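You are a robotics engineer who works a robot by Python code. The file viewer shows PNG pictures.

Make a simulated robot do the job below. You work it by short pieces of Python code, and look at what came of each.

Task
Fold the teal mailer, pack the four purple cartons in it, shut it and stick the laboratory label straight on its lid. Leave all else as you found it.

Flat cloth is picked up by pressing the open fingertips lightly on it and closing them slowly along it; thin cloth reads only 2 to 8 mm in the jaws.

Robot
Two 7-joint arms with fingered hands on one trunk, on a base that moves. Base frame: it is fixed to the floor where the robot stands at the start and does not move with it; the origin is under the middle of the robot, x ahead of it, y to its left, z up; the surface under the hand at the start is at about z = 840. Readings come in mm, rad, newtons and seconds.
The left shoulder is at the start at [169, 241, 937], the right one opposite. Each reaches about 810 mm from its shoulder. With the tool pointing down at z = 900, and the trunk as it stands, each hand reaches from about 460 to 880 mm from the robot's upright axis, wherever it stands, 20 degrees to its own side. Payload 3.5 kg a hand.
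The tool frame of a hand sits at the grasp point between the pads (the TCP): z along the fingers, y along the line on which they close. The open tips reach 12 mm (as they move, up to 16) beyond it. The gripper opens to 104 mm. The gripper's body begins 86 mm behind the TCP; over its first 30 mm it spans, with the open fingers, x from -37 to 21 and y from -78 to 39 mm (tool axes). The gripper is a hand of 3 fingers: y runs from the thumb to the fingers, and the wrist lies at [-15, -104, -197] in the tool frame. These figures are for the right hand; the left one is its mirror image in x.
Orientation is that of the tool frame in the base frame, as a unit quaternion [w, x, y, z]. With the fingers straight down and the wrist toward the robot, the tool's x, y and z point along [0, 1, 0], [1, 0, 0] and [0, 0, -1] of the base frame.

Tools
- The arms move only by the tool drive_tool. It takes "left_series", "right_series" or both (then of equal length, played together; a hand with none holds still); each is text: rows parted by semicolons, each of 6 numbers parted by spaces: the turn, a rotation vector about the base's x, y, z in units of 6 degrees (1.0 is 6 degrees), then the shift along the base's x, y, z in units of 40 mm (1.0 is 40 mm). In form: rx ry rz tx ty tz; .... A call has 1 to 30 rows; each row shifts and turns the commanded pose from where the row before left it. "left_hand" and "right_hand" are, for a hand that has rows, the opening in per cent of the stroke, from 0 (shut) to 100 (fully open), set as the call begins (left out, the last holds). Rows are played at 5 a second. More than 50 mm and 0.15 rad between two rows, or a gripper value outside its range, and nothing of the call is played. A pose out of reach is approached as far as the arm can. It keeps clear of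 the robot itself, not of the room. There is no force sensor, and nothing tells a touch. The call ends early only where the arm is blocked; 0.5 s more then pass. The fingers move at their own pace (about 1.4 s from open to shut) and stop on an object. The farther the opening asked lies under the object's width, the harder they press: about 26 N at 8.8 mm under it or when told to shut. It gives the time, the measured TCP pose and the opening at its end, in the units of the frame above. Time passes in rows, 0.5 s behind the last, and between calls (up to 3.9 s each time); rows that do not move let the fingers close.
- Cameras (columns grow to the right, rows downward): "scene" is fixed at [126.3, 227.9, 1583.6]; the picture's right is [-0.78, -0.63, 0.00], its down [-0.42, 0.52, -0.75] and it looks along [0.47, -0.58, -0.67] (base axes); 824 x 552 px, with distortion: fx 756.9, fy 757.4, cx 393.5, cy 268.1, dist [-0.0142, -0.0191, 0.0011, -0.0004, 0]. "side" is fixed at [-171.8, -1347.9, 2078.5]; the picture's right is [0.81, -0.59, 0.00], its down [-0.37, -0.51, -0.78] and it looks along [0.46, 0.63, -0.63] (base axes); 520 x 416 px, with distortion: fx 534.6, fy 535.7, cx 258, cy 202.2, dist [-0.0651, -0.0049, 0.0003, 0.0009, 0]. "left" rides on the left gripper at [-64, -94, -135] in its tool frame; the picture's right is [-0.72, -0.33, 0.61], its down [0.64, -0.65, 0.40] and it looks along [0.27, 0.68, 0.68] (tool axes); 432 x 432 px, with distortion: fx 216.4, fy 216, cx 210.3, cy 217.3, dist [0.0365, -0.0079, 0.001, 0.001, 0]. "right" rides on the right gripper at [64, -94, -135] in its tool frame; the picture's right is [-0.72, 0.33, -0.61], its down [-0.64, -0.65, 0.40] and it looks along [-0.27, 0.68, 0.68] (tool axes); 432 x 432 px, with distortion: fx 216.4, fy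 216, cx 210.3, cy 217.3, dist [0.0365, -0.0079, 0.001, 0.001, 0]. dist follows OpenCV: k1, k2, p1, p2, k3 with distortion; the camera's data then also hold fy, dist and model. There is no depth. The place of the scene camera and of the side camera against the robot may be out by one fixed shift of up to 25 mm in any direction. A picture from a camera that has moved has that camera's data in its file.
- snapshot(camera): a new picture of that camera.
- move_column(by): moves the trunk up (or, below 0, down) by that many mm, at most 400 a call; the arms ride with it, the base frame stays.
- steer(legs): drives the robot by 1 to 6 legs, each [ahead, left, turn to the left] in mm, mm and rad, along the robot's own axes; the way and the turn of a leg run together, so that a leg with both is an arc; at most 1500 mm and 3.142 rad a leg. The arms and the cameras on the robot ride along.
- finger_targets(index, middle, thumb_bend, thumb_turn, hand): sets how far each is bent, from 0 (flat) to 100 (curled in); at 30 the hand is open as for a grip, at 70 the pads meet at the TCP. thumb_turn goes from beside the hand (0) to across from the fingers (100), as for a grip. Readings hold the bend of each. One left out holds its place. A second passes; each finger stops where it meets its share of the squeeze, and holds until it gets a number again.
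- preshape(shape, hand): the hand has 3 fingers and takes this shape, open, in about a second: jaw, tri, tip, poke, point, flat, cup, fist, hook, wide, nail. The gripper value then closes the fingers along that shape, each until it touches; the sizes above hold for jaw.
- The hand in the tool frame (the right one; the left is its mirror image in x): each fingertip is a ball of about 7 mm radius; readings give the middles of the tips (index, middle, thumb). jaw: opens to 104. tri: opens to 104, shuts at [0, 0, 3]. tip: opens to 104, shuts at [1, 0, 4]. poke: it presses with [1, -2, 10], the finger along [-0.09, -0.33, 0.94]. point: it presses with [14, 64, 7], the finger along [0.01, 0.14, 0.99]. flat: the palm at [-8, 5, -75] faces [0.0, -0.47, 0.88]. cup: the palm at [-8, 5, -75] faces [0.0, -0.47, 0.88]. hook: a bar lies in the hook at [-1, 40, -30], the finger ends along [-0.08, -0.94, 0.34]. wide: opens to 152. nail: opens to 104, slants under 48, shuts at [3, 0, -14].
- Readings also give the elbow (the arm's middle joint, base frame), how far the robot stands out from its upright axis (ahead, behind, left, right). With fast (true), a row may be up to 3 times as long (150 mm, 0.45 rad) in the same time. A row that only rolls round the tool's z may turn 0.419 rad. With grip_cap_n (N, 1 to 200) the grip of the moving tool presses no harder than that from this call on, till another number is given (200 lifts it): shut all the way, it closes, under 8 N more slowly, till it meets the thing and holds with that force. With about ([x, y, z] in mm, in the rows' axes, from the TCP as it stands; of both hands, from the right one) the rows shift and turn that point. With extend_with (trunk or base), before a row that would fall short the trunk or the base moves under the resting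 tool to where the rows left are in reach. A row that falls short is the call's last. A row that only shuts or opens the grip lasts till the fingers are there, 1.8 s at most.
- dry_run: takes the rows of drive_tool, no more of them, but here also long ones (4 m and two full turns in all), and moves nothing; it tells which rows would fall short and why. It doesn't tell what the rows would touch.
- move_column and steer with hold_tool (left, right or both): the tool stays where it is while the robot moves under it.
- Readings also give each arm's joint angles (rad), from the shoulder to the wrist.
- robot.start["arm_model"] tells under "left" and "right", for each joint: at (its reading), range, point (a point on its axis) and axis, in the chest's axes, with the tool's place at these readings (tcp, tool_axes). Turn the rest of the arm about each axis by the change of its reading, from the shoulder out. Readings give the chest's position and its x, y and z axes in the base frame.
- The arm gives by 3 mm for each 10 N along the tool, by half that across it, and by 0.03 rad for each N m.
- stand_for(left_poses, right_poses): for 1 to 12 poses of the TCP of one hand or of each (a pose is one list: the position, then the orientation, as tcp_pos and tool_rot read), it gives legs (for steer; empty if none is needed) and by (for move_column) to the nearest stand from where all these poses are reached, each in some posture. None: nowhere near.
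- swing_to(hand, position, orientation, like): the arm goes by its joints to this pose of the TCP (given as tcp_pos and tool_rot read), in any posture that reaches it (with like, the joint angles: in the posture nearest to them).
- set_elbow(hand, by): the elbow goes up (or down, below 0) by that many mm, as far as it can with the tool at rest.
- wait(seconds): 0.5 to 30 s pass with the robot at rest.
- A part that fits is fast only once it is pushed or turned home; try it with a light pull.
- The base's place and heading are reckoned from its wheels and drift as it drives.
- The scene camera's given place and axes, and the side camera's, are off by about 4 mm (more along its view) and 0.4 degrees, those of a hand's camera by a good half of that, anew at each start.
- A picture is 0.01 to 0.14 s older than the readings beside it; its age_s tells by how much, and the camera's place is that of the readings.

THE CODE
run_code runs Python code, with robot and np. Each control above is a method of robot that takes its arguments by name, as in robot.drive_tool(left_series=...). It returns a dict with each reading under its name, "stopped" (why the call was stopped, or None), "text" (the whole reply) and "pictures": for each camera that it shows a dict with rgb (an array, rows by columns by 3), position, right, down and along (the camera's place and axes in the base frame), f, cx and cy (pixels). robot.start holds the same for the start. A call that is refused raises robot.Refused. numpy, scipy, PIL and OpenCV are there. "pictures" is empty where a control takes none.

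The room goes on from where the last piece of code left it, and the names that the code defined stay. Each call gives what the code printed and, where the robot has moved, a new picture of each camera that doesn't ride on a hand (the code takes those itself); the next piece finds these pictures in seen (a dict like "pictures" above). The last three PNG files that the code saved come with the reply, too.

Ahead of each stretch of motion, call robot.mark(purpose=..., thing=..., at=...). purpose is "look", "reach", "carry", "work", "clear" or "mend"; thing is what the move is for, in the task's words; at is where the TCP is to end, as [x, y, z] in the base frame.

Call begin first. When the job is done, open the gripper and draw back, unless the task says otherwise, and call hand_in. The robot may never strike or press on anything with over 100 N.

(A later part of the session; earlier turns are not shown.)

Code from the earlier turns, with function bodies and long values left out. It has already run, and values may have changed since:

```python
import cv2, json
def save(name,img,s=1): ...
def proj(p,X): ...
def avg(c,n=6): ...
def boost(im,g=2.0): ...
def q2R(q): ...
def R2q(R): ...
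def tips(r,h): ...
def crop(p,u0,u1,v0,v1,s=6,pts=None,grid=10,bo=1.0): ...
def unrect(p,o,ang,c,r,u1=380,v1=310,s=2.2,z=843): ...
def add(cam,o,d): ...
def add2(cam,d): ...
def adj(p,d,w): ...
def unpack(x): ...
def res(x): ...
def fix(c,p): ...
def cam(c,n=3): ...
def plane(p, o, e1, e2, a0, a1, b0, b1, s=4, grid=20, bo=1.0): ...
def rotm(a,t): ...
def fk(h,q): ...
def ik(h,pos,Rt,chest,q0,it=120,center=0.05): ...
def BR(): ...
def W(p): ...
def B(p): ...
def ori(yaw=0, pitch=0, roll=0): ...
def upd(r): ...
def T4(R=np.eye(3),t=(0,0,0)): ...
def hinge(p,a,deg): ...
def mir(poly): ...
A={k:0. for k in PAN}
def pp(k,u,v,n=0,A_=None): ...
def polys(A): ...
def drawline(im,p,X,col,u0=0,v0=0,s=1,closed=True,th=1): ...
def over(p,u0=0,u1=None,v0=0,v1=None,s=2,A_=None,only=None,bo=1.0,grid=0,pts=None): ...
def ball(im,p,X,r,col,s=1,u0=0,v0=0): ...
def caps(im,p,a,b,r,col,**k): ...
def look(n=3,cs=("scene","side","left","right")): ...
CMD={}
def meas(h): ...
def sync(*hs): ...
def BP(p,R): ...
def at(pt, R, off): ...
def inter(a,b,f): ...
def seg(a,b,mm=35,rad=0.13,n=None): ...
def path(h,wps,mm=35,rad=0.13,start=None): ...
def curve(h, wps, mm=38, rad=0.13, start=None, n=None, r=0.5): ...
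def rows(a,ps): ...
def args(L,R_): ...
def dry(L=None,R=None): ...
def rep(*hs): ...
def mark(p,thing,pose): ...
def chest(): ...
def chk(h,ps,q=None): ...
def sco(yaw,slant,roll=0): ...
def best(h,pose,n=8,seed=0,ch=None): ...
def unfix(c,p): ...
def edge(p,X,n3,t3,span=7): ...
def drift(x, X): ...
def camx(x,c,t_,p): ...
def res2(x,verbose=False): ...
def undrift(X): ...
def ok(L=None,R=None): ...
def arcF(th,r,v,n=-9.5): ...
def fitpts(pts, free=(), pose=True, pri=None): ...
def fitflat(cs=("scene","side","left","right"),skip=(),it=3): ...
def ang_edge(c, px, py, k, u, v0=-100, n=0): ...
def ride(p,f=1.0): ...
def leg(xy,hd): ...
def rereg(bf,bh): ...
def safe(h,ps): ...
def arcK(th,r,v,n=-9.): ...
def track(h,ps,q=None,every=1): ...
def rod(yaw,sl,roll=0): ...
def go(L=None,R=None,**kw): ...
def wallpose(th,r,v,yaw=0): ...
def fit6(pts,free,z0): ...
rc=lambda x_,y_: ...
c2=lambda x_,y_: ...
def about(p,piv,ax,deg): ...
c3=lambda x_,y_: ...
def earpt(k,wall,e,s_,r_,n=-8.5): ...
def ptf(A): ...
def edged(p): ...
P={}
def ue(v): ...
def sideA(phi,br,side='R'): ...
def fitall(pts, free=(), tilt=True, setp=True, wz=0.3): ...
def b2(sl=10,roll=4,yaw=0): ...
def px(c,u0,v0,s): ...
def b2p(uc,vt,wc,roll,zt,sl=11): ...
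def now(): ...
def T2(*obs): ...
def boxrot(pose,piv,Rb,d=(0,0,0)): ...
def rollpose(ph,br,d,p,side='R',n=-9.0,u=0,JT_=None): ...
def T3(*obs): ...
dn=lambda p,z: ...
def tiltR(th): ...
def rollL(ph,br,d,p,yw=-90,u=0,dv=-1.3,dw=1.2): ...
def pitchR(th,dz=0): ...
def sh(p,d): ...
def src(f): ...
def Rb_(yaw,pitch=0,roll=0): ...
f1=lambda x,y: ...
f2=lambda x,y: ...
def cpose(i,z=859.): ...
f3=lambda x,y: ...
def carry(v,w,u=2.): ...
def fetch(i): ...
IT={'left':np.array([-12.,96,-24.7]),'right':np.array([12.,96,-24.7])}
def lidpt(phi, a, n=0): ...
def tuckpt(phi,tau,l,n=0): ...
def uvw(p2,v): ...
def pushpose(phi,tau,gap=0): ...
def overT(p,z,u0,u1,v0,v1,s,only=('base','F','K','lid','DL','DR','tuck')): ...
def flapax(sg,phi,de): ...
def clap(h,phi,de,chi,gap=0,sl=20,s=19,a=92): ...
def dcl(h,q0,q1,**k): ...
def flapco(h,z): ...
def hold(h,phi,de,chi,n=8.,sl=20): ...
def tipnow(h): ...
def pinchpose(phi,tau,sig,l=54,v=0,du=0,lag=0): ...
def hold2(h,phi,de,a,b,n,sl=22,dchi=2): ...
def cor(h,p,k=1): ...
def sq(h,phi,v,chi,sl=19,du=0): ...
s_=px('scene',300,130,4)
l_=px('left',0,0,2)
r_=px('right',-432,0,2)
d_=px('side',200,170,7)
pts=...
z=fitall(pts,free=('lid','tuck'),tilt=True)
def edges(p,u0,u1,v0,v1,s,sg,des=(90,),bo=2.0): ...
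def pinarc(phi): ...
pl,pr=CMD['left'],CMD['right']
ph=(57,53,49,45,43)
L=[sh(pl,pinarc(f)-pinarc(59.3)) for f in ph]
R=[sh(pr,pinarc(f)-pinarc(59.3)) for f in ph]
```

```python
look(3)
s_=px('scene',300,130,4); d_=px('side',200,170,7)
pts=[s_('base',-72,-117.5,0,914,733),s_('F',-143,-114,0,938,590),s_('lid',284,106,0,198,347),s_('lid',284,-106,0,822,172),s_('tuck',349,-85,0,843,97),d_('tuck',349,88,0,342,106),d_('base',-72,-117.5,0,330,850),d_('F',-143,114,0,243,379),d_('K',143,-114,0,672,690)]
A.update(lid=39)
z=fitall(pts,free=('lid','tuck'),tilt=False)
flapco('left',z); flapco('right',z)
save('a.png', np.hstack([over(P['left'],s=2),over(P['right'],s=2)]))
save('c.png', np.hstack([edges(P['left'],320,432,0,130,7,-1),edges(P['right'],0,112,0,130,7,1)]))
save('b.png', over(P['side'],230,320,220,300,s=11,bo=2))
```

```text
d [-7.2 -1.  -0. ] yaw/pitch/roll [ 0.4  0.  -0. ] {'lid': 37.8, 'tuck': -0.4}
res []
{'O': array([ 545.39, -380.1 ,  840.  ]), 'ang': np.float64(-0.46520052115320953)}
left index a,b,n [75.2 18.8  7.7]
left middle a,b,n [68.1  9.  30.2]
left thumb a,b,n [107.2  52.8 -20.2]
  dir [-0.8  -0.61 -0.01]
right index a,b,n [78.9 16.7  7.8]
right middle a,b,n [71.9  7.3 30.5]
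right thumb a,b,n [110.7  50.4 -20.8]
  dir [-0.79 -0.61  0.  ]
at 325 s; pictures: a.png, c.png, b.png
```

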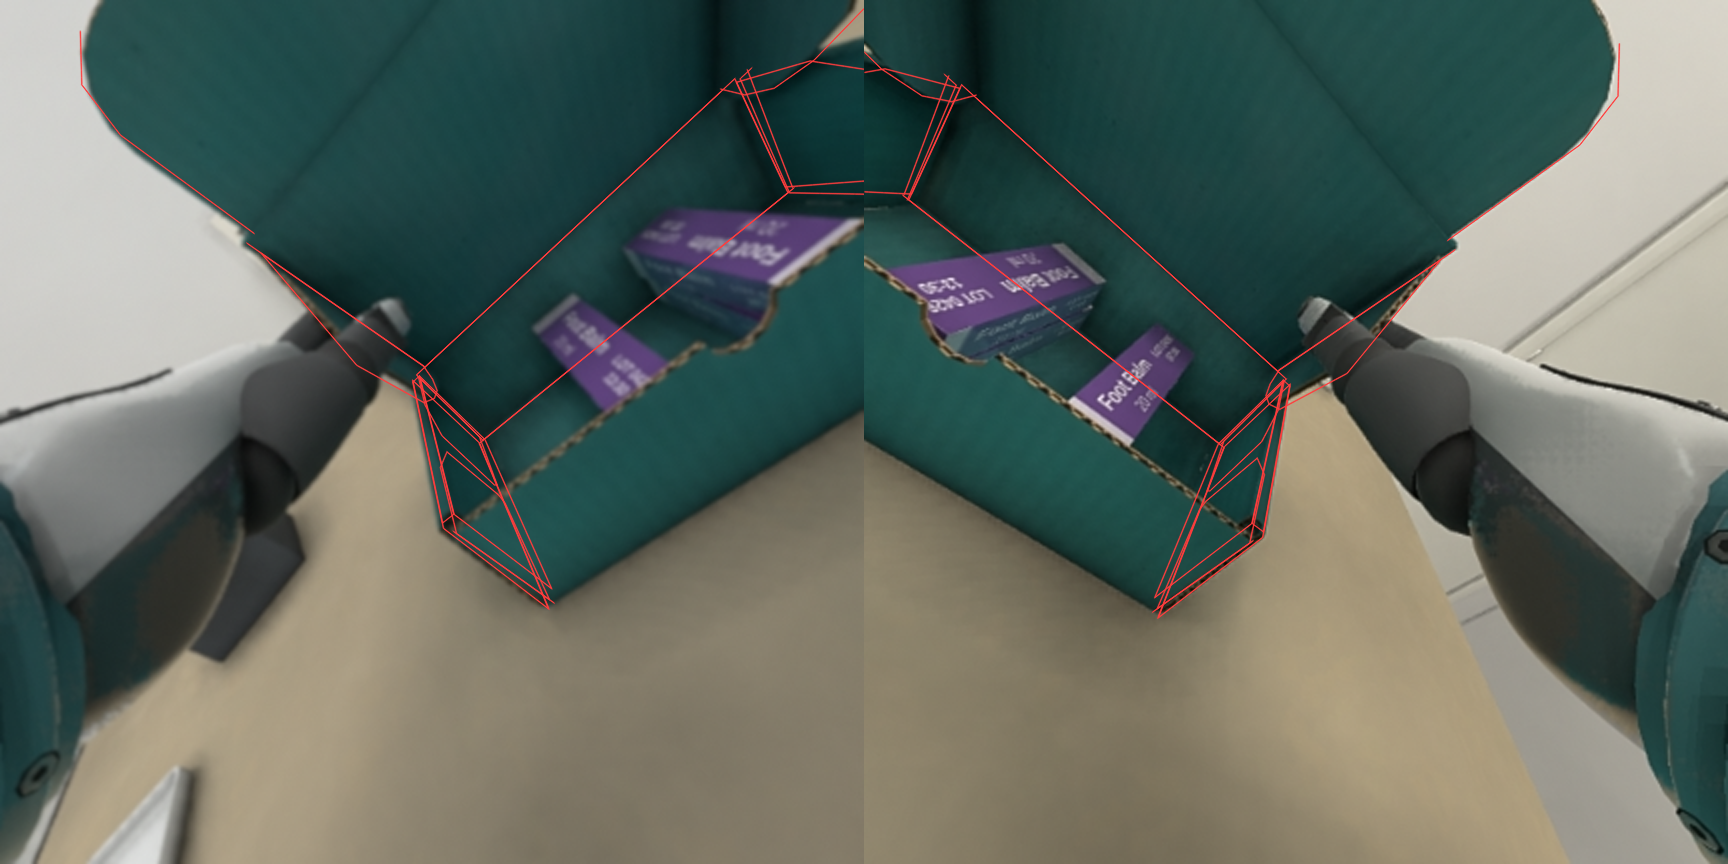

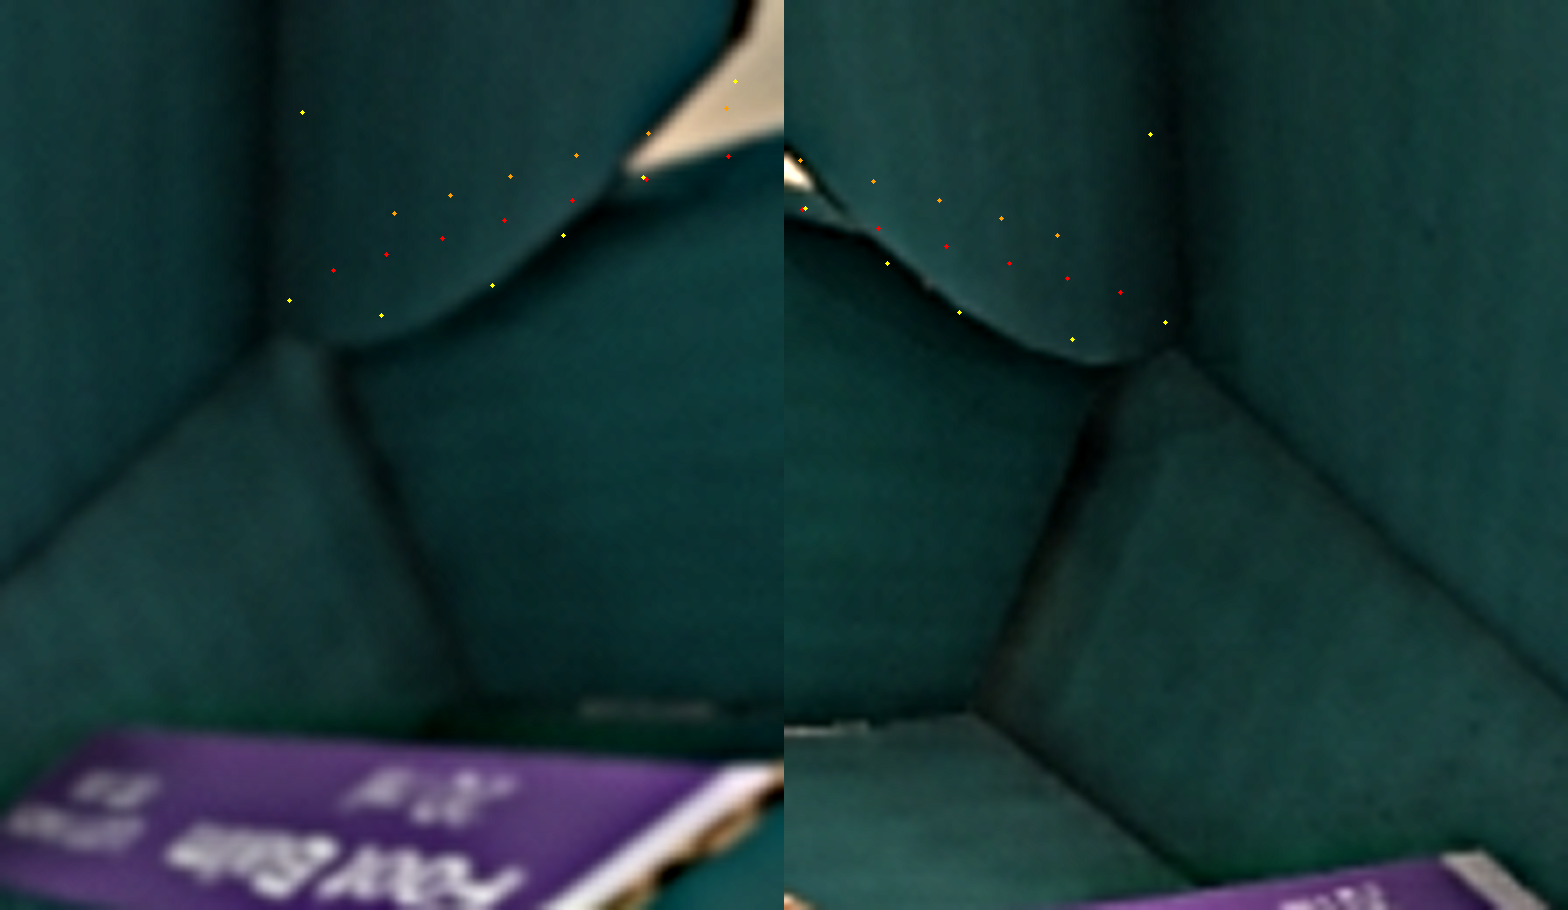

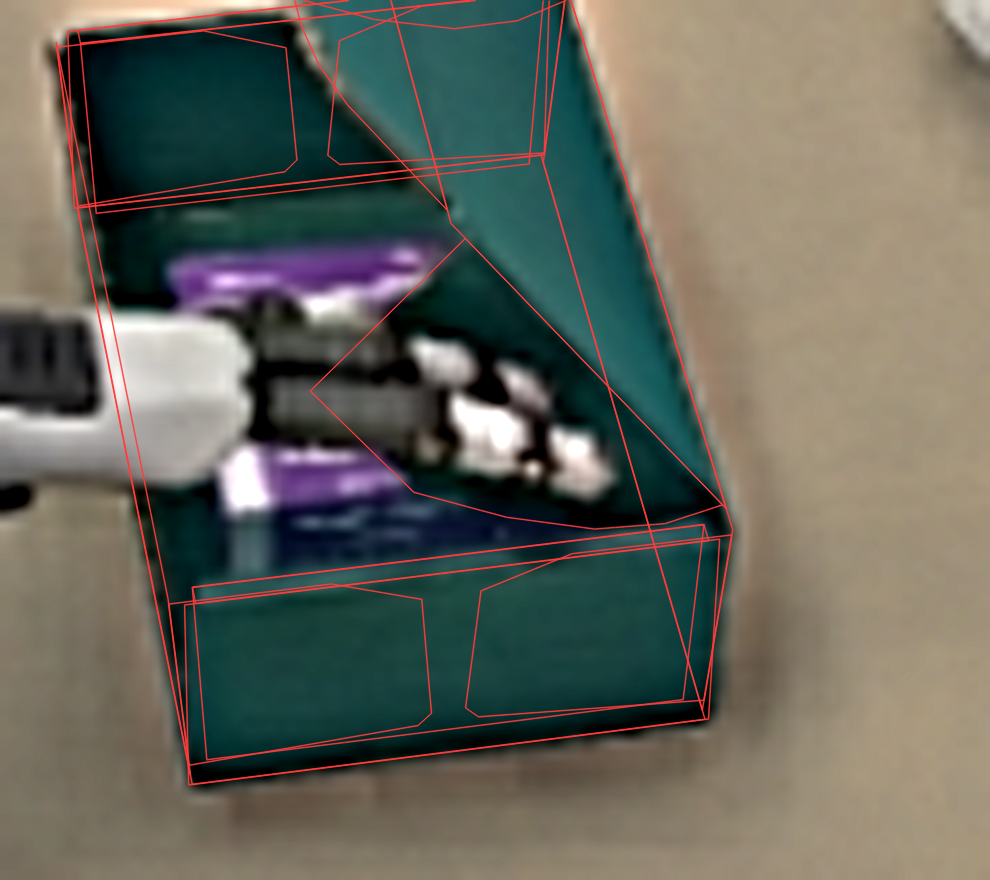

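```python
ml={'left':np.array([1.5,-1.2,-2.]),'right':np.array([0.8,-1.6,-1.])}
def cor(h,p): return (p[0]-BR()@ml[h],p[1])
L=[];R=[]
for v,chi,d in ((113,0,1),(116,3,2),(118,6,3)):
    for h,out,sg in (('left',L,1),('right',R,-1)):
        t=tipnow(h)+ml[h]+[d,0,d]; t[1]=sg*v
        out.append(cor(h,at(t,rod(-sg*chi,19),IT[h])))
mark('mend',"mailer's lid",L[-1])
go(L,R)
look(1); look(2)
save('c.png', over(P['scene'],300,560,110,380,s=4))
save('a.png', np.hstack([over(P['left'],s=2),over(P['right'],s=2)]))
```

```text
t 325.8 ["left joints allow a turn about the tool's z of: [3.84, -0.873]", "right joints allow a turn about the tool's z of: [1.571, -4.014]"]
left tcp(box) [-58.16 137.96  73.4 ] err [ 0.76 -1.82 -2.42] rot [-0.11 -0.    0.5 ] open 0.0 flat bend [1.0, 0.0, 71.0, 0.0] 
   tips(box) [[22.5, 116.7, 127.4], [36.3, 139.8, 126.7], [-25.1, 94.1, 136.2]] tips(tool) [[-13.5, 95.4, -24.2], [10.8, 106.1, -19.8], [-40.6, 55.5, -47.2]] 
   q [1.009, 0.801, -0.721, 2.155, 0.497, -1.346, 0.812] elbow [-380.16  371.31  114.1 ]
right tcp(box) [ -57.65 -137.47   75.6 ] err [ 1.65 -0.49 -0.89] rot [ 0.31  0.07 -0.01] open 96.1 flat bend [1.0, 0.0, 70.0, 0.0] 
   tips(box) [[22.9, -117.8, 128.9], [36.9, -138.8, 127.7], [-24.5, -93.4, 139.4]] tips(tool) [[11.5, 95.0, -23.6], [-10.9, 105.7, -18.8], [40.7, 56.2, -47.9]] 
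   q [1.504, 0.552, -1.356, 2.098, 0.419, -1.562, 1.361] elbow [-250.77 -443.31  188.5 ]
at 326 s; pictures: scene, side, c.png, a.png
```

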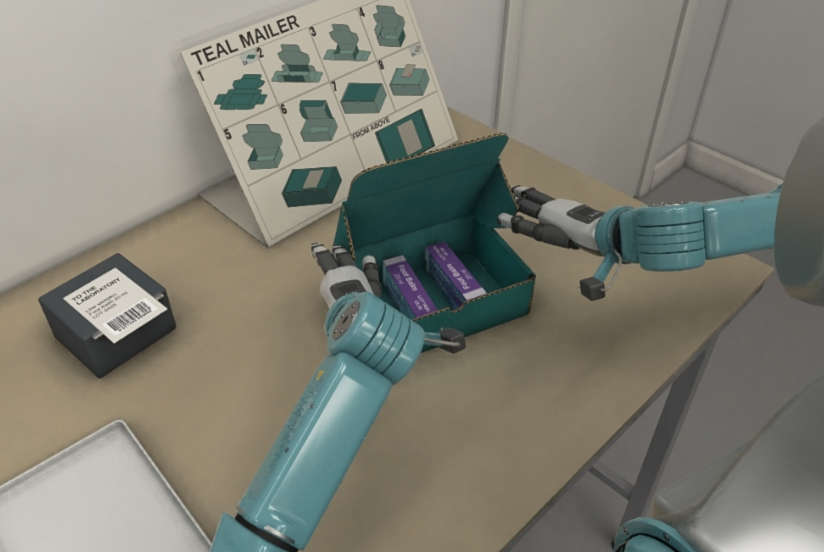

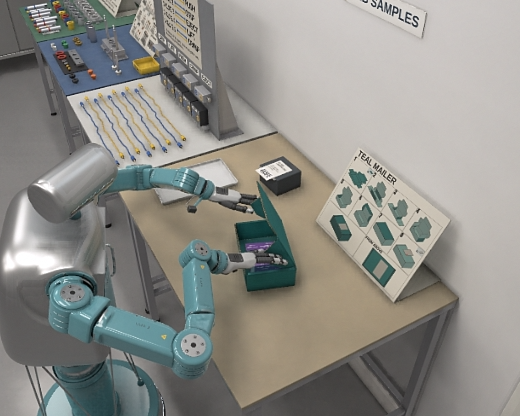

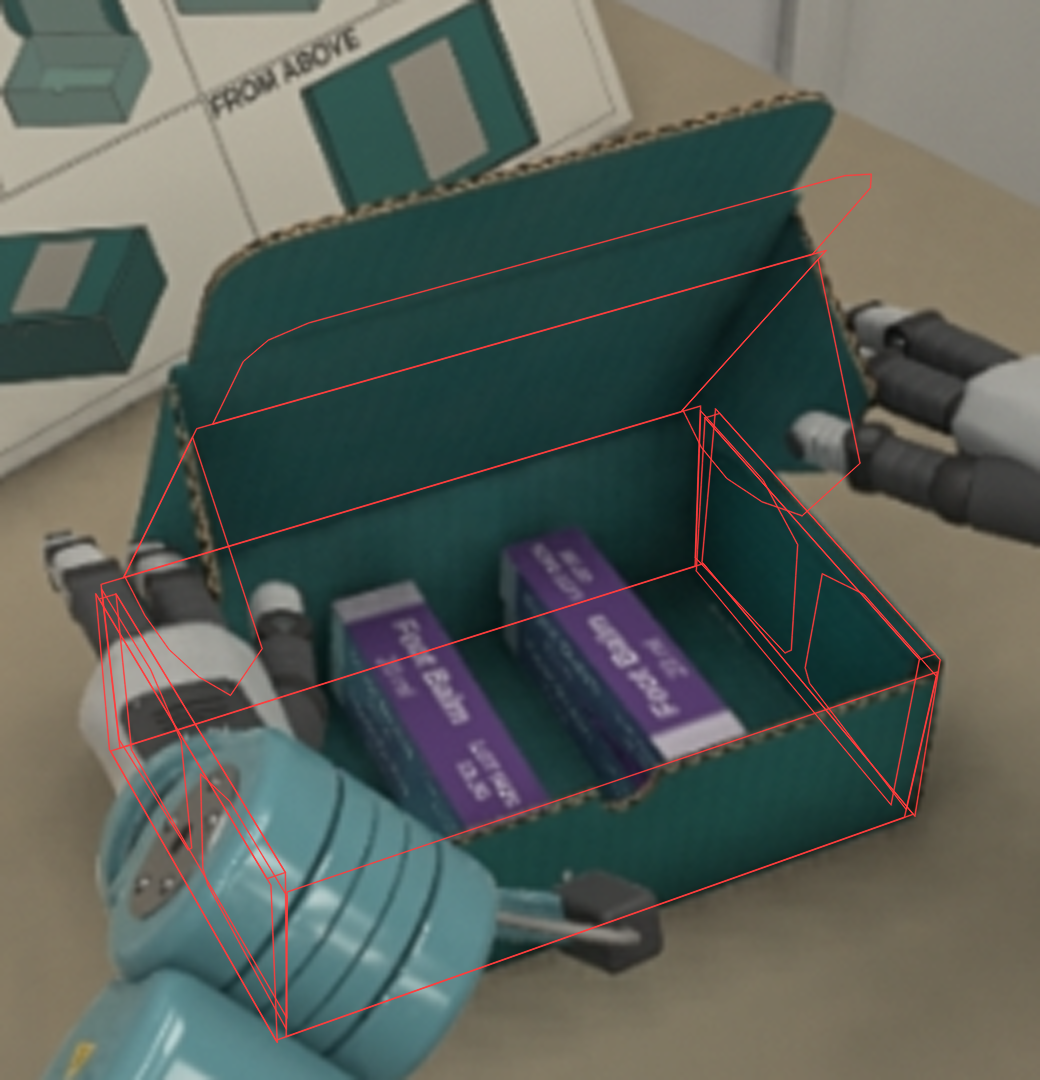

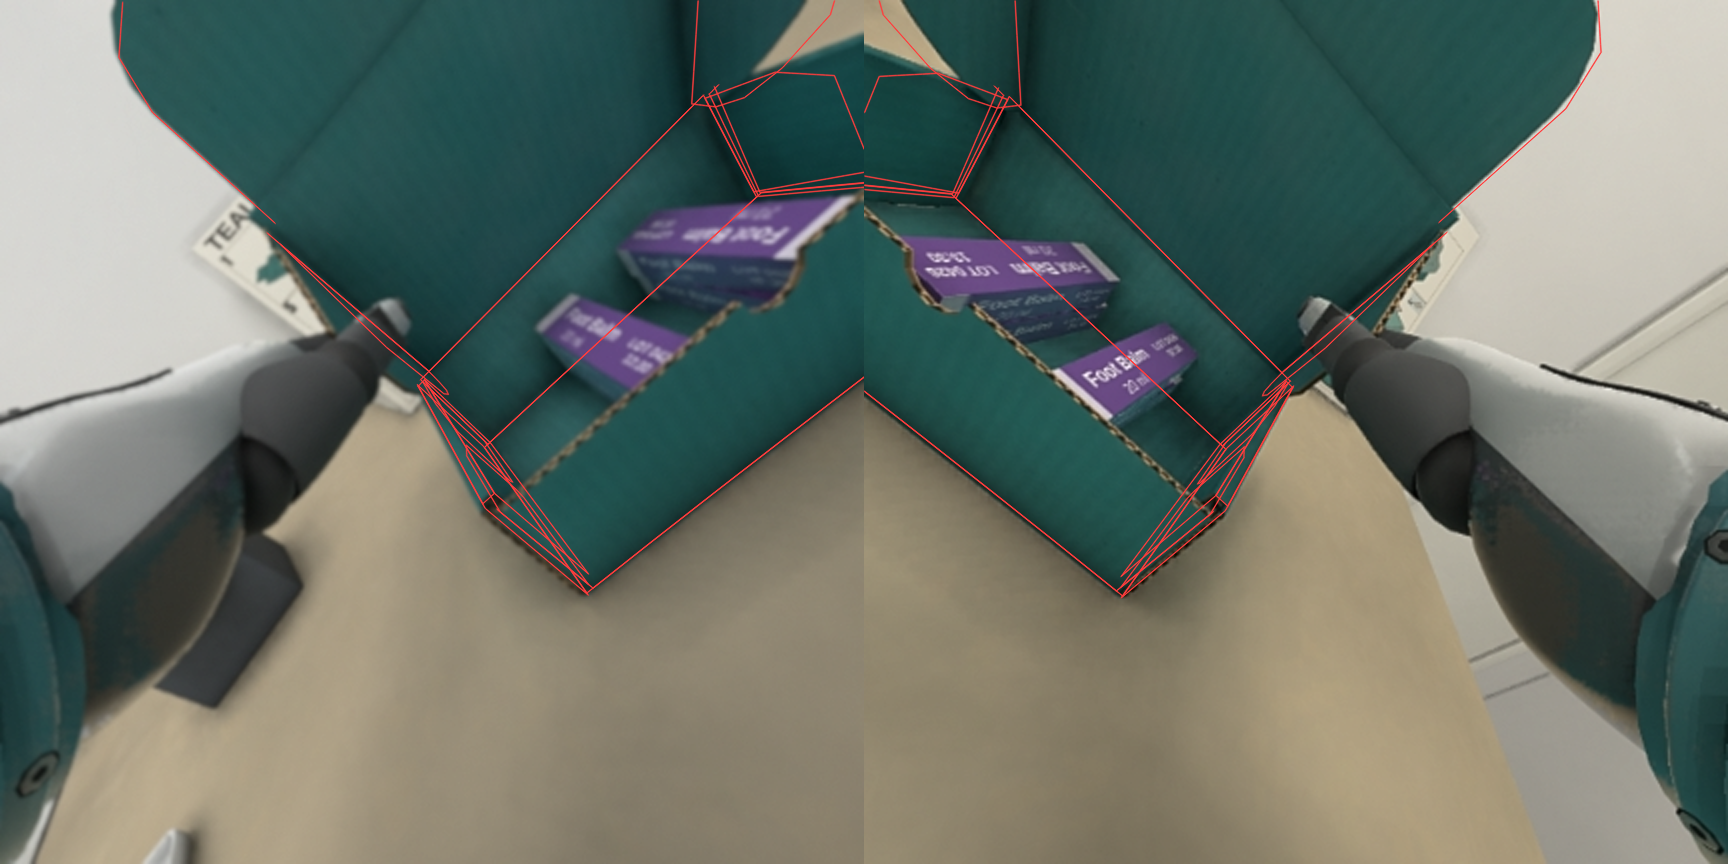

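```python
look(5)
s_=px('scene',300,110,4); l_=px('left',0,0,2); r_=px('right',-432,0,2)
pts=[s_('base',-72,-117.5,0,914,815),s_('F',-143,-114,0,938,673),s_('lid',284,106,0,172,368),s_('lid',284,-106,0,801,197),s_('tuck',349,-85,0,805,96),s_('DR',256,-168,0,868,402),
 l_('base',-72,117.5,0,588,596),l_('lid',284,106,0,249,213),r_('base',-72,-117.5,0,1121,598),r_('lid',284,-106,0,1460,214),s_('DL',256,168,0,215,600)]
A.update(lid=29,DL=82,DR=82)
z=fitall(pts,free=('lid','tuck','DL','DR'),tilt=False)
flapco('left',z); flapco('right',z)
save('a.png', np.hstack([edges(P['left'],170,260,150,270,8,1,(A['DL'],)),edges(P['right'],170,260,150,270,8,-1,(A['DR'],))]))
save('c.png', np.hstack([edges(P['left'],320,432,0,100,7,-1,(A['DR'],)),edges(P['right'],0,112,0,100,7,1,(A['DL'],))]))
save('b.png', np.hstack([crop(P['scene'],460,540,170,250,s=10,grid=0,bo=2.5),over(P['scene'],460,540,170,250,s=10,bo=2.5)]))
```

```text
d [-1.4  0.3 -0. ] yaw/pitch/roll [0.1 0.  0. ] {'lid': 29.5, 'tuck': 1.2, 'DL': 83.3, 'DR': 86.6}
res []
{'O': array([ 544.29, -379.24,  840.  ]), 'ang': np.float64(-0.46260788106682704)}
left index a,b,n [72.8 25.3  9. ]
left middle a,b,n [66.  15.8 31.8]
left thumb a,b,n [100.9  62.1 -19.5]
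  dir [-0.69 -0.72 -0.01]
right index a,b,n [74.9 24.  10.2]
right middle a,b,n [67.9 13.1 32.3]
right thumb a,b,n [103.1  62.4 -15.9]
  dir [-0.69 -0.72 -0.06]
at 326 s; pictures: a.png, c.png, b.png
```

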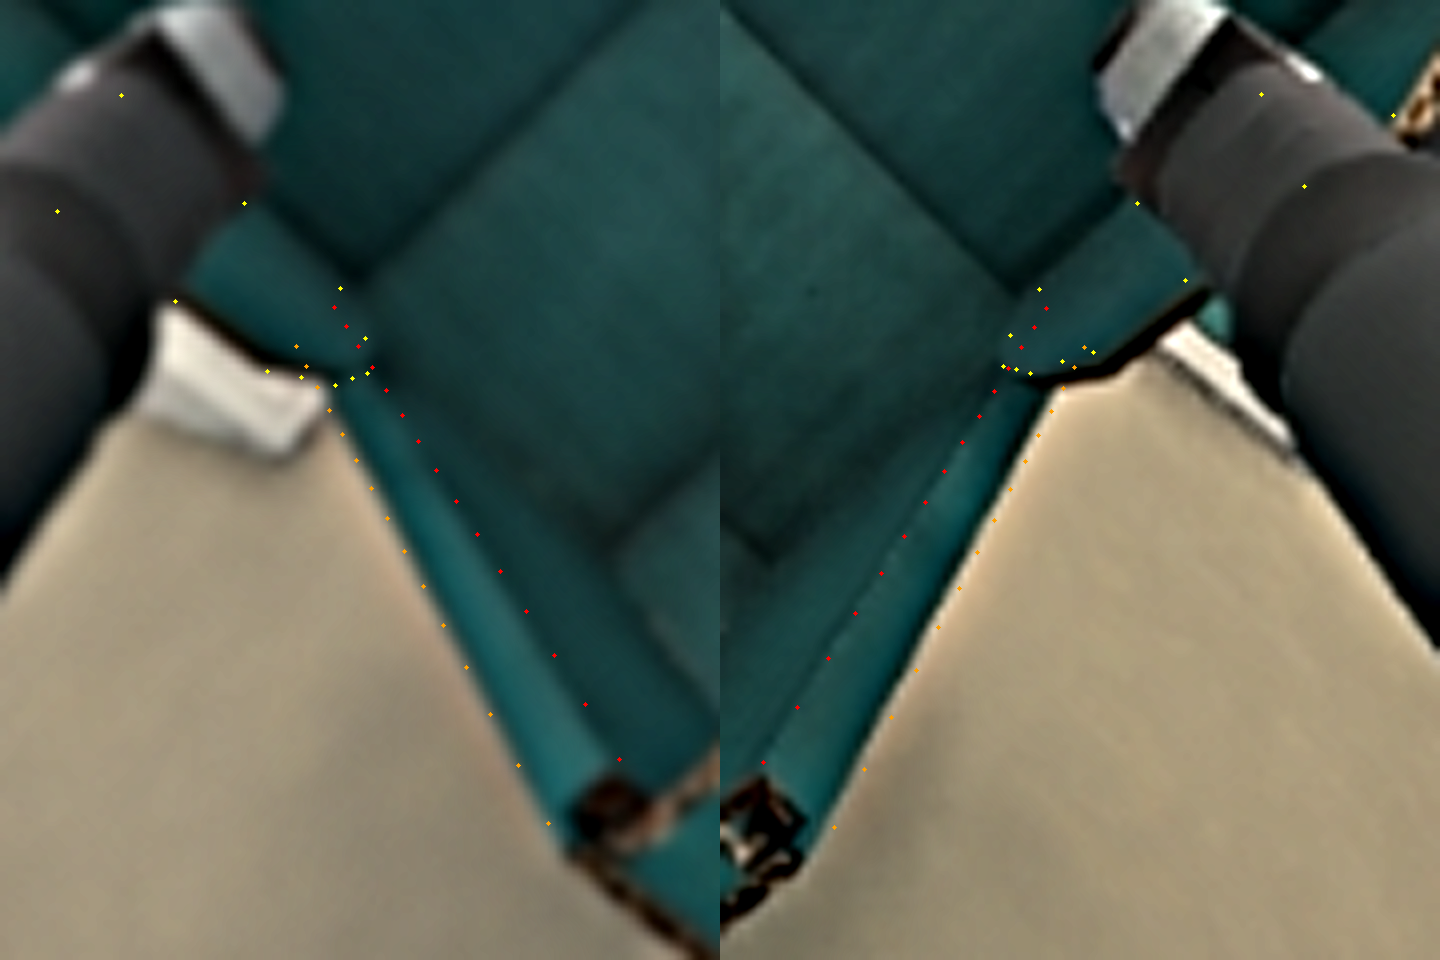

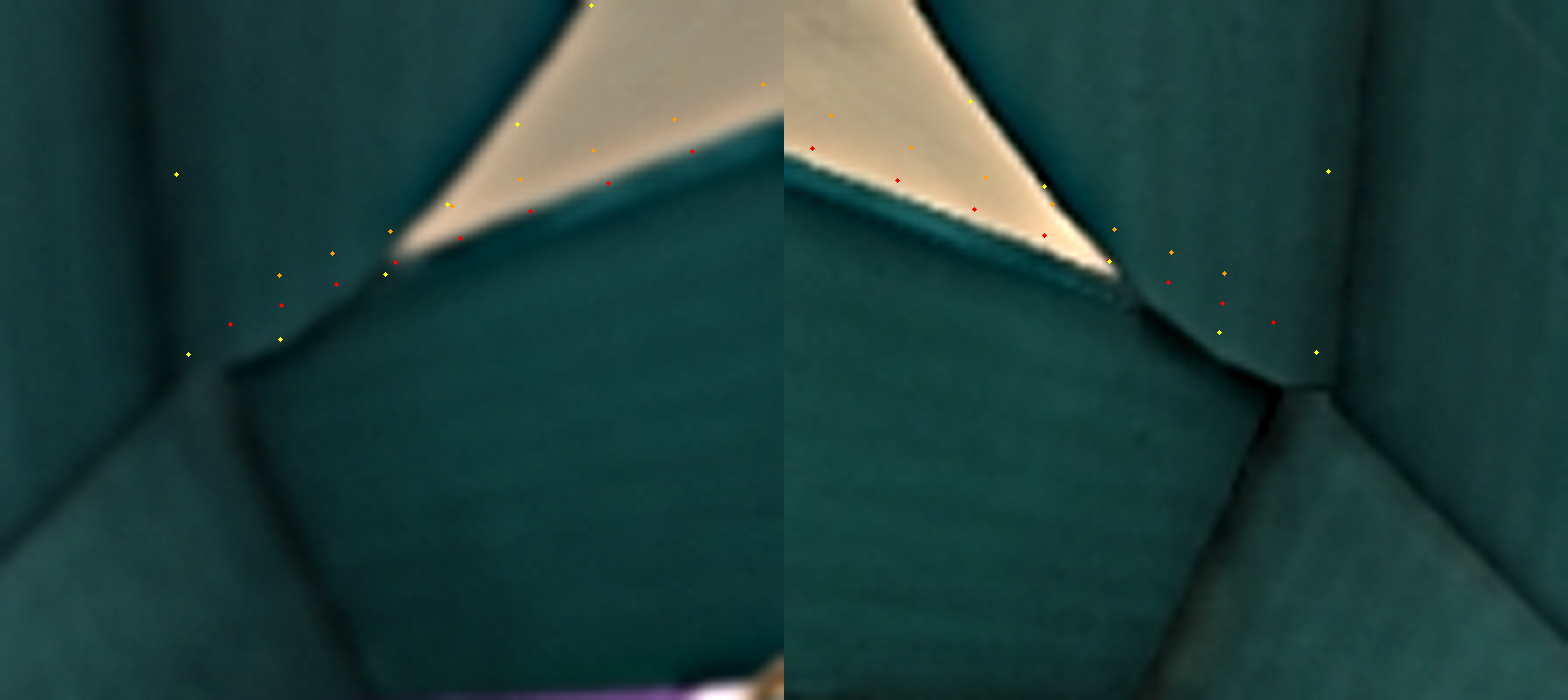

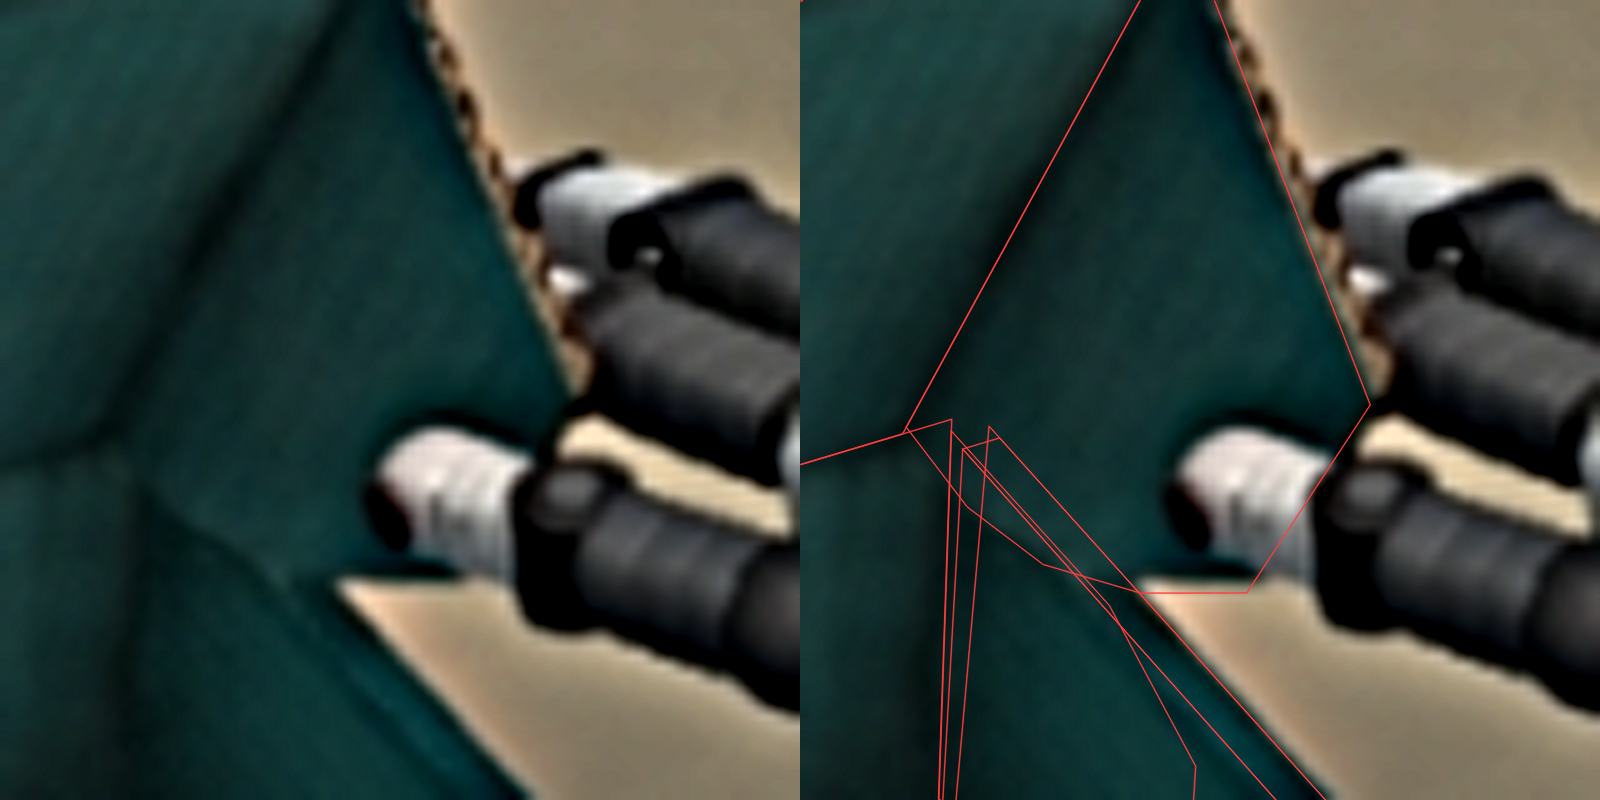

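```python
L=[];R=[]
t0={h:tipnow(h)+ml[h] for h in ('left','right')}; g=uvw(lidpt(70,98,12),0); print(t0,g)
for f,v,chi in ((0,120.3,8),(0.2,120.5,8),(0.5,120.5,8),(0.8,120.5,8),(1,120.5,8)):
    for h,out,sg in (('left',L,1),('right',R,-1)):
        t=t0[h]+(g-t0[h])*f; t[1]=sg*v
        out.append(cor(h,at(t,rod(-sg*chi,19),IT[h])))
mark('mend',"mailer's lid",L[-1])
go(L,R)
look(1); look(3)
save('c.png', over(P['scene'],300,560,80,380,s=4))
save('a.png', np.hstack([over(P['left'],s=2),over(P['right'],s=2)]))
```

```text
{'left': array([ 25.28, 117.67, 128.43]), 'right': array([  23.59, -118.33,  130.1 ])} [ 55.16   0.   168.49]
t 327.4 ["left joints allow a turn about the tool's z of: [3.491, -2.269]", "right joints allow a turn about the tool's z of: [1.92, -3.665]"]
left tcp(box) [-24.5  145.72 113.8 ] err [ 2.09  0.63 -2.09] rot [0.17 0.03 0.1 ] open 0.0 flat bend [0.0, 0.0, 71.0, 0.0] 
   tips(box) [[56.2, 124.0, 167.3], [70.0, 143.4, 167.0], [6.7, 100.2, 176.3]] tips(tool) [[-10.3, 95.8, -23.7], [10.8, 106.1, -19.8], [-40.6, 55.5, -47.2]] 
   q [1.147, 0.761, -0.696, 2.023, 0.63, -1.347, 0.686] elbow [-353.16  362.65  133.1 ]
right tcp(box) [ -25.51 -141.97  111.9 ] err [ 0.38  0.33 -2.99] rot [ 0.4   0.33 -0.14] open 96.1 flat bend [0.0, 0.0, 70.0, 0.0] 
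   tips(box) [[55.0, -120.7, 165.6], [69.2, -140.3, 163.6], [6.5, -97.0, 175.6]] tips(tool) [[10.5, 95.5, -24.2], [-10.9, 105.7, -18.8], [40.7, 56.2, -47.9]] 
   q [1.593, 0.565, -1.306, 1.995, 0.546, -1.471, 1.251] elbow [-249.4  -448.61  207.6 ]
at 328 s; pictures: scene, side, c.png, a.png
```

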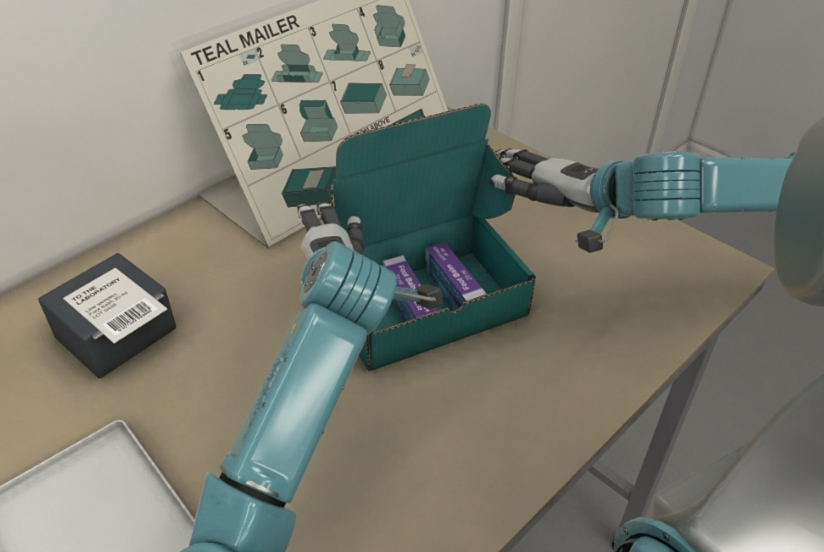

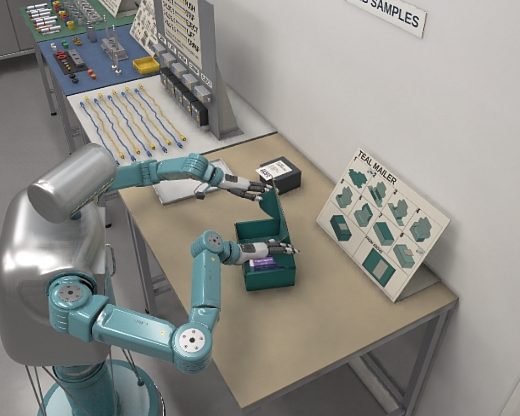

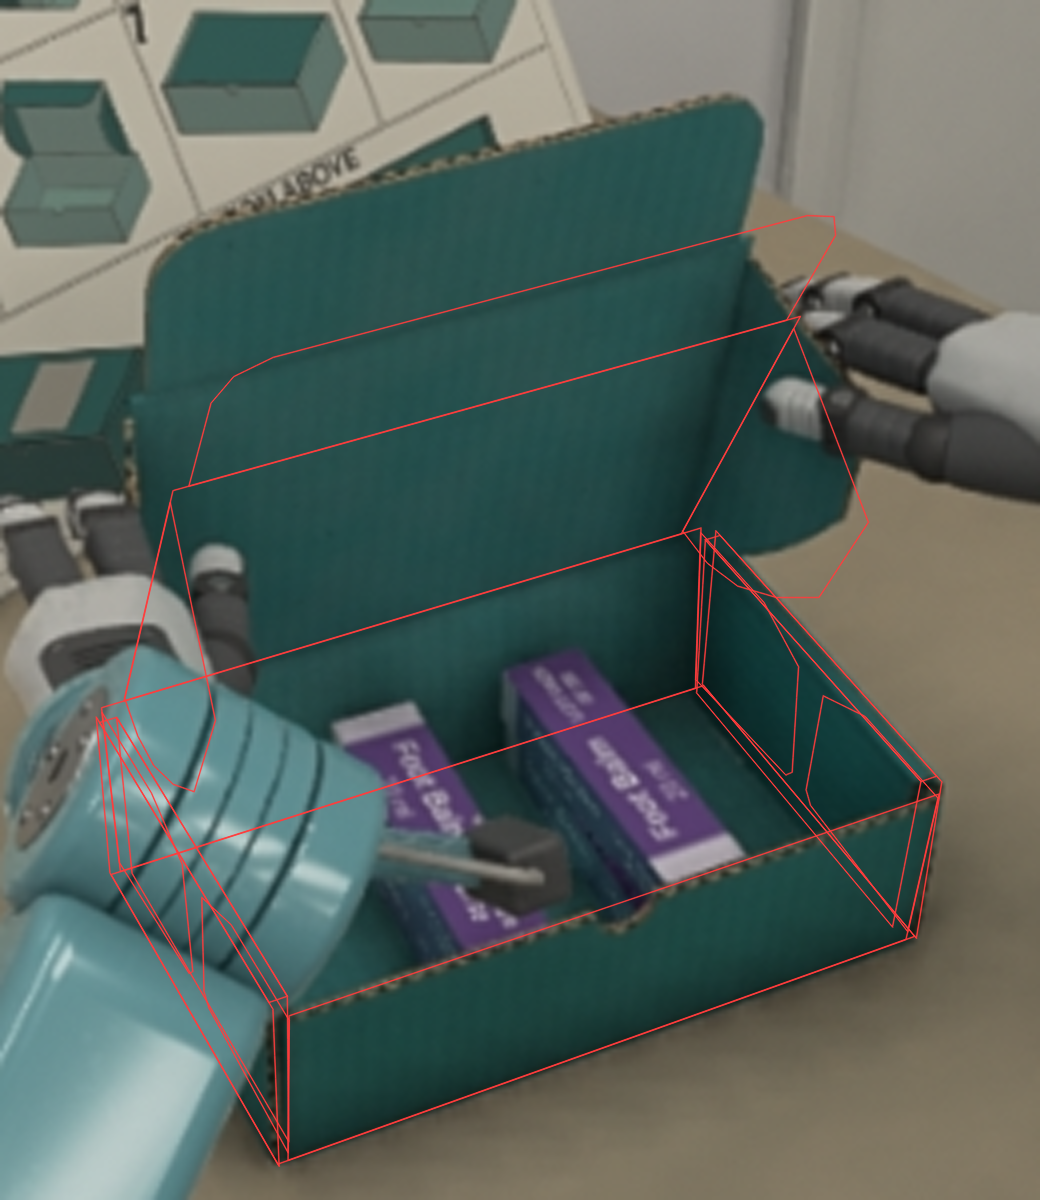

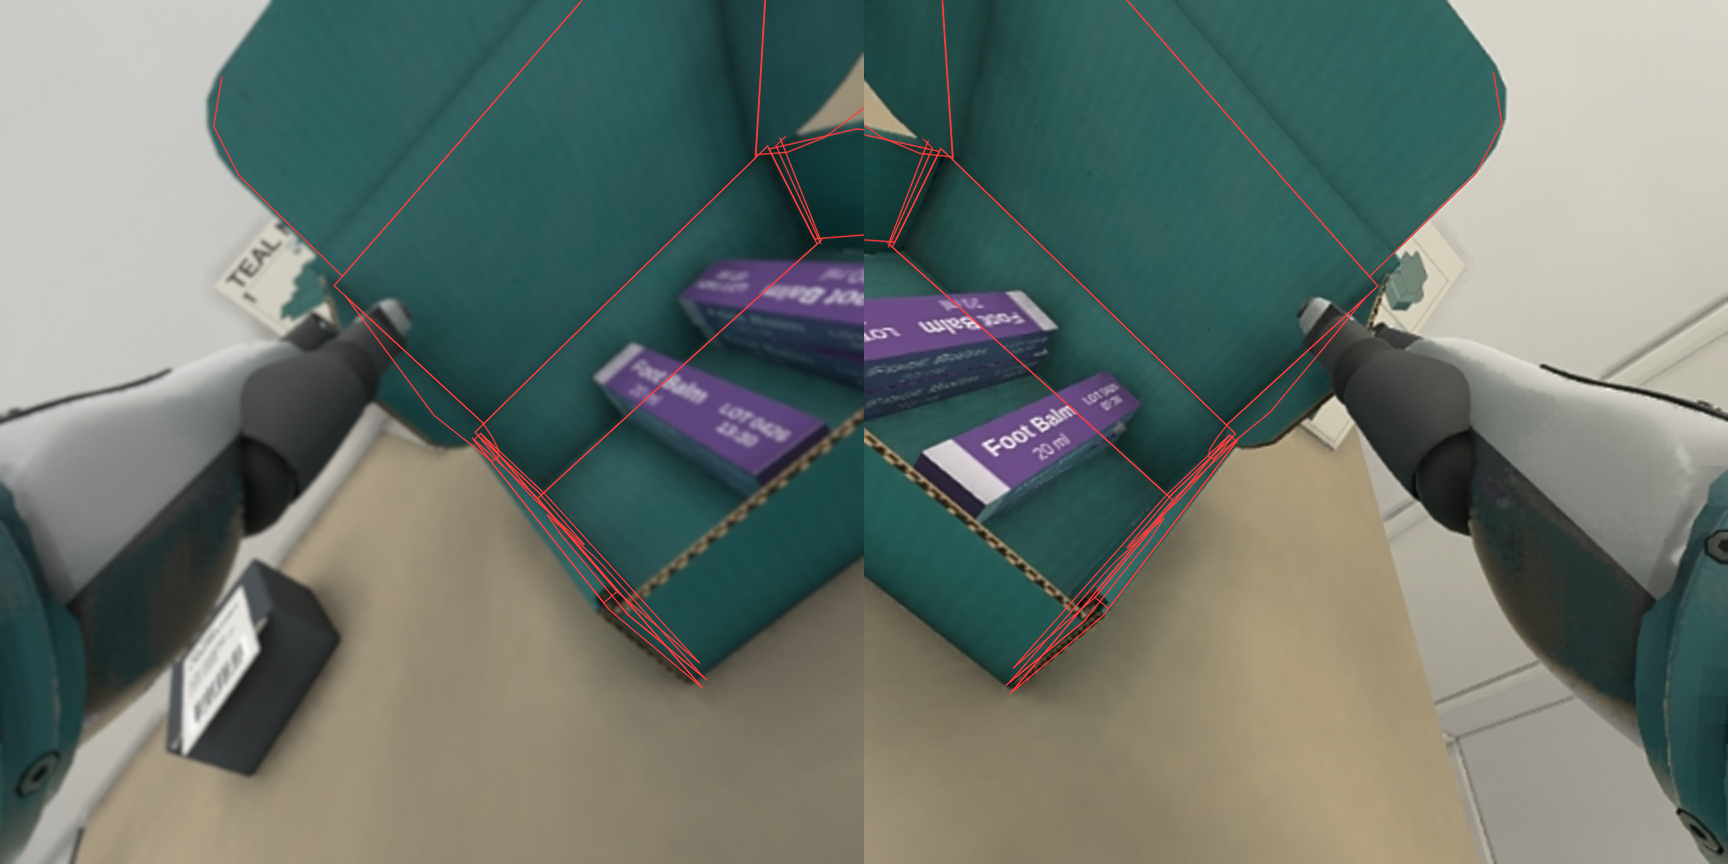

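```python
import inspect
look(3)
A['lid']=94.4-79; A['DL']=72;A['DR']=72
save('s.png',over(P['scene'],s=2))
save('l.png',np.hstack([P['left']['rgb'],P['right']['rgb']]),2)
save('d.png',P['side']['rgb'],2)
rep('left','right')
print(list(CMD.keys()), CMD)
```

```text
left tcp(box) [-24.5  145.72 113.8 ] err [ 2.09  0.63 -2.09] rot [0.17 0.03 0.1 ] open 0.0 flat bend [0.0, 0.0, 71.0, 0.0] 
   tips(box) [[56.2, 124.0, 167.3], [70.0, 143.4, 167.0], [6.7, 100.2, 176.3]] tips(tool) [[-10.3, 95.8, -23.7], [10.8, 106.1, -19.8], [-40.6, 55.5, -47.2]] 
   q [1.147, 0.761, -0.696, 2.023, 0.63, -1.347, 0.686] elbow [-353.16  362.65  133.1 ]
right tcp(box) [ -25.51 -141.97  111.9 ] err [ 0.38  0.33 -2.99] rot [ 0.4   0.33 -0.14] open 96.1 flat bend [0.0, 0.0, 70.0, 0.0] 
   tips(box) [[55.0, -120.7, 165.6], [69.2, -140.3, 163.6], [6.5, -97.0, 175.6]] tips(tool) [[10.5, 95.5, -24.2], [-10.9, 105.7, -18.8], [40.7, 56.2, -47.9]] 
   q [1.593, 0.565, -1.306, 1.995, 0.546, -1.471, 1.251] elbow [-249.4  -448.61  207.6 ]
['left', 'right'] {'left': (array([ 585.25, -237.53,  955.89]), array([[ 0.57,  0.78,  0.27],
       [ 0.82, -0.54, -0.18],
       [ 0.  ,  0.33, -0.95]])), 'right': (array([ 457.61, -495.03,  954.89]), array([[ 0.32,  0.9 ,  0.31],
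       [ 0.95, -0.3 , -0.1 ],
       [ 0.  ,  0.33, -0.95]]))}
at 328 s; pictures: s.png, l.png, d.png
```

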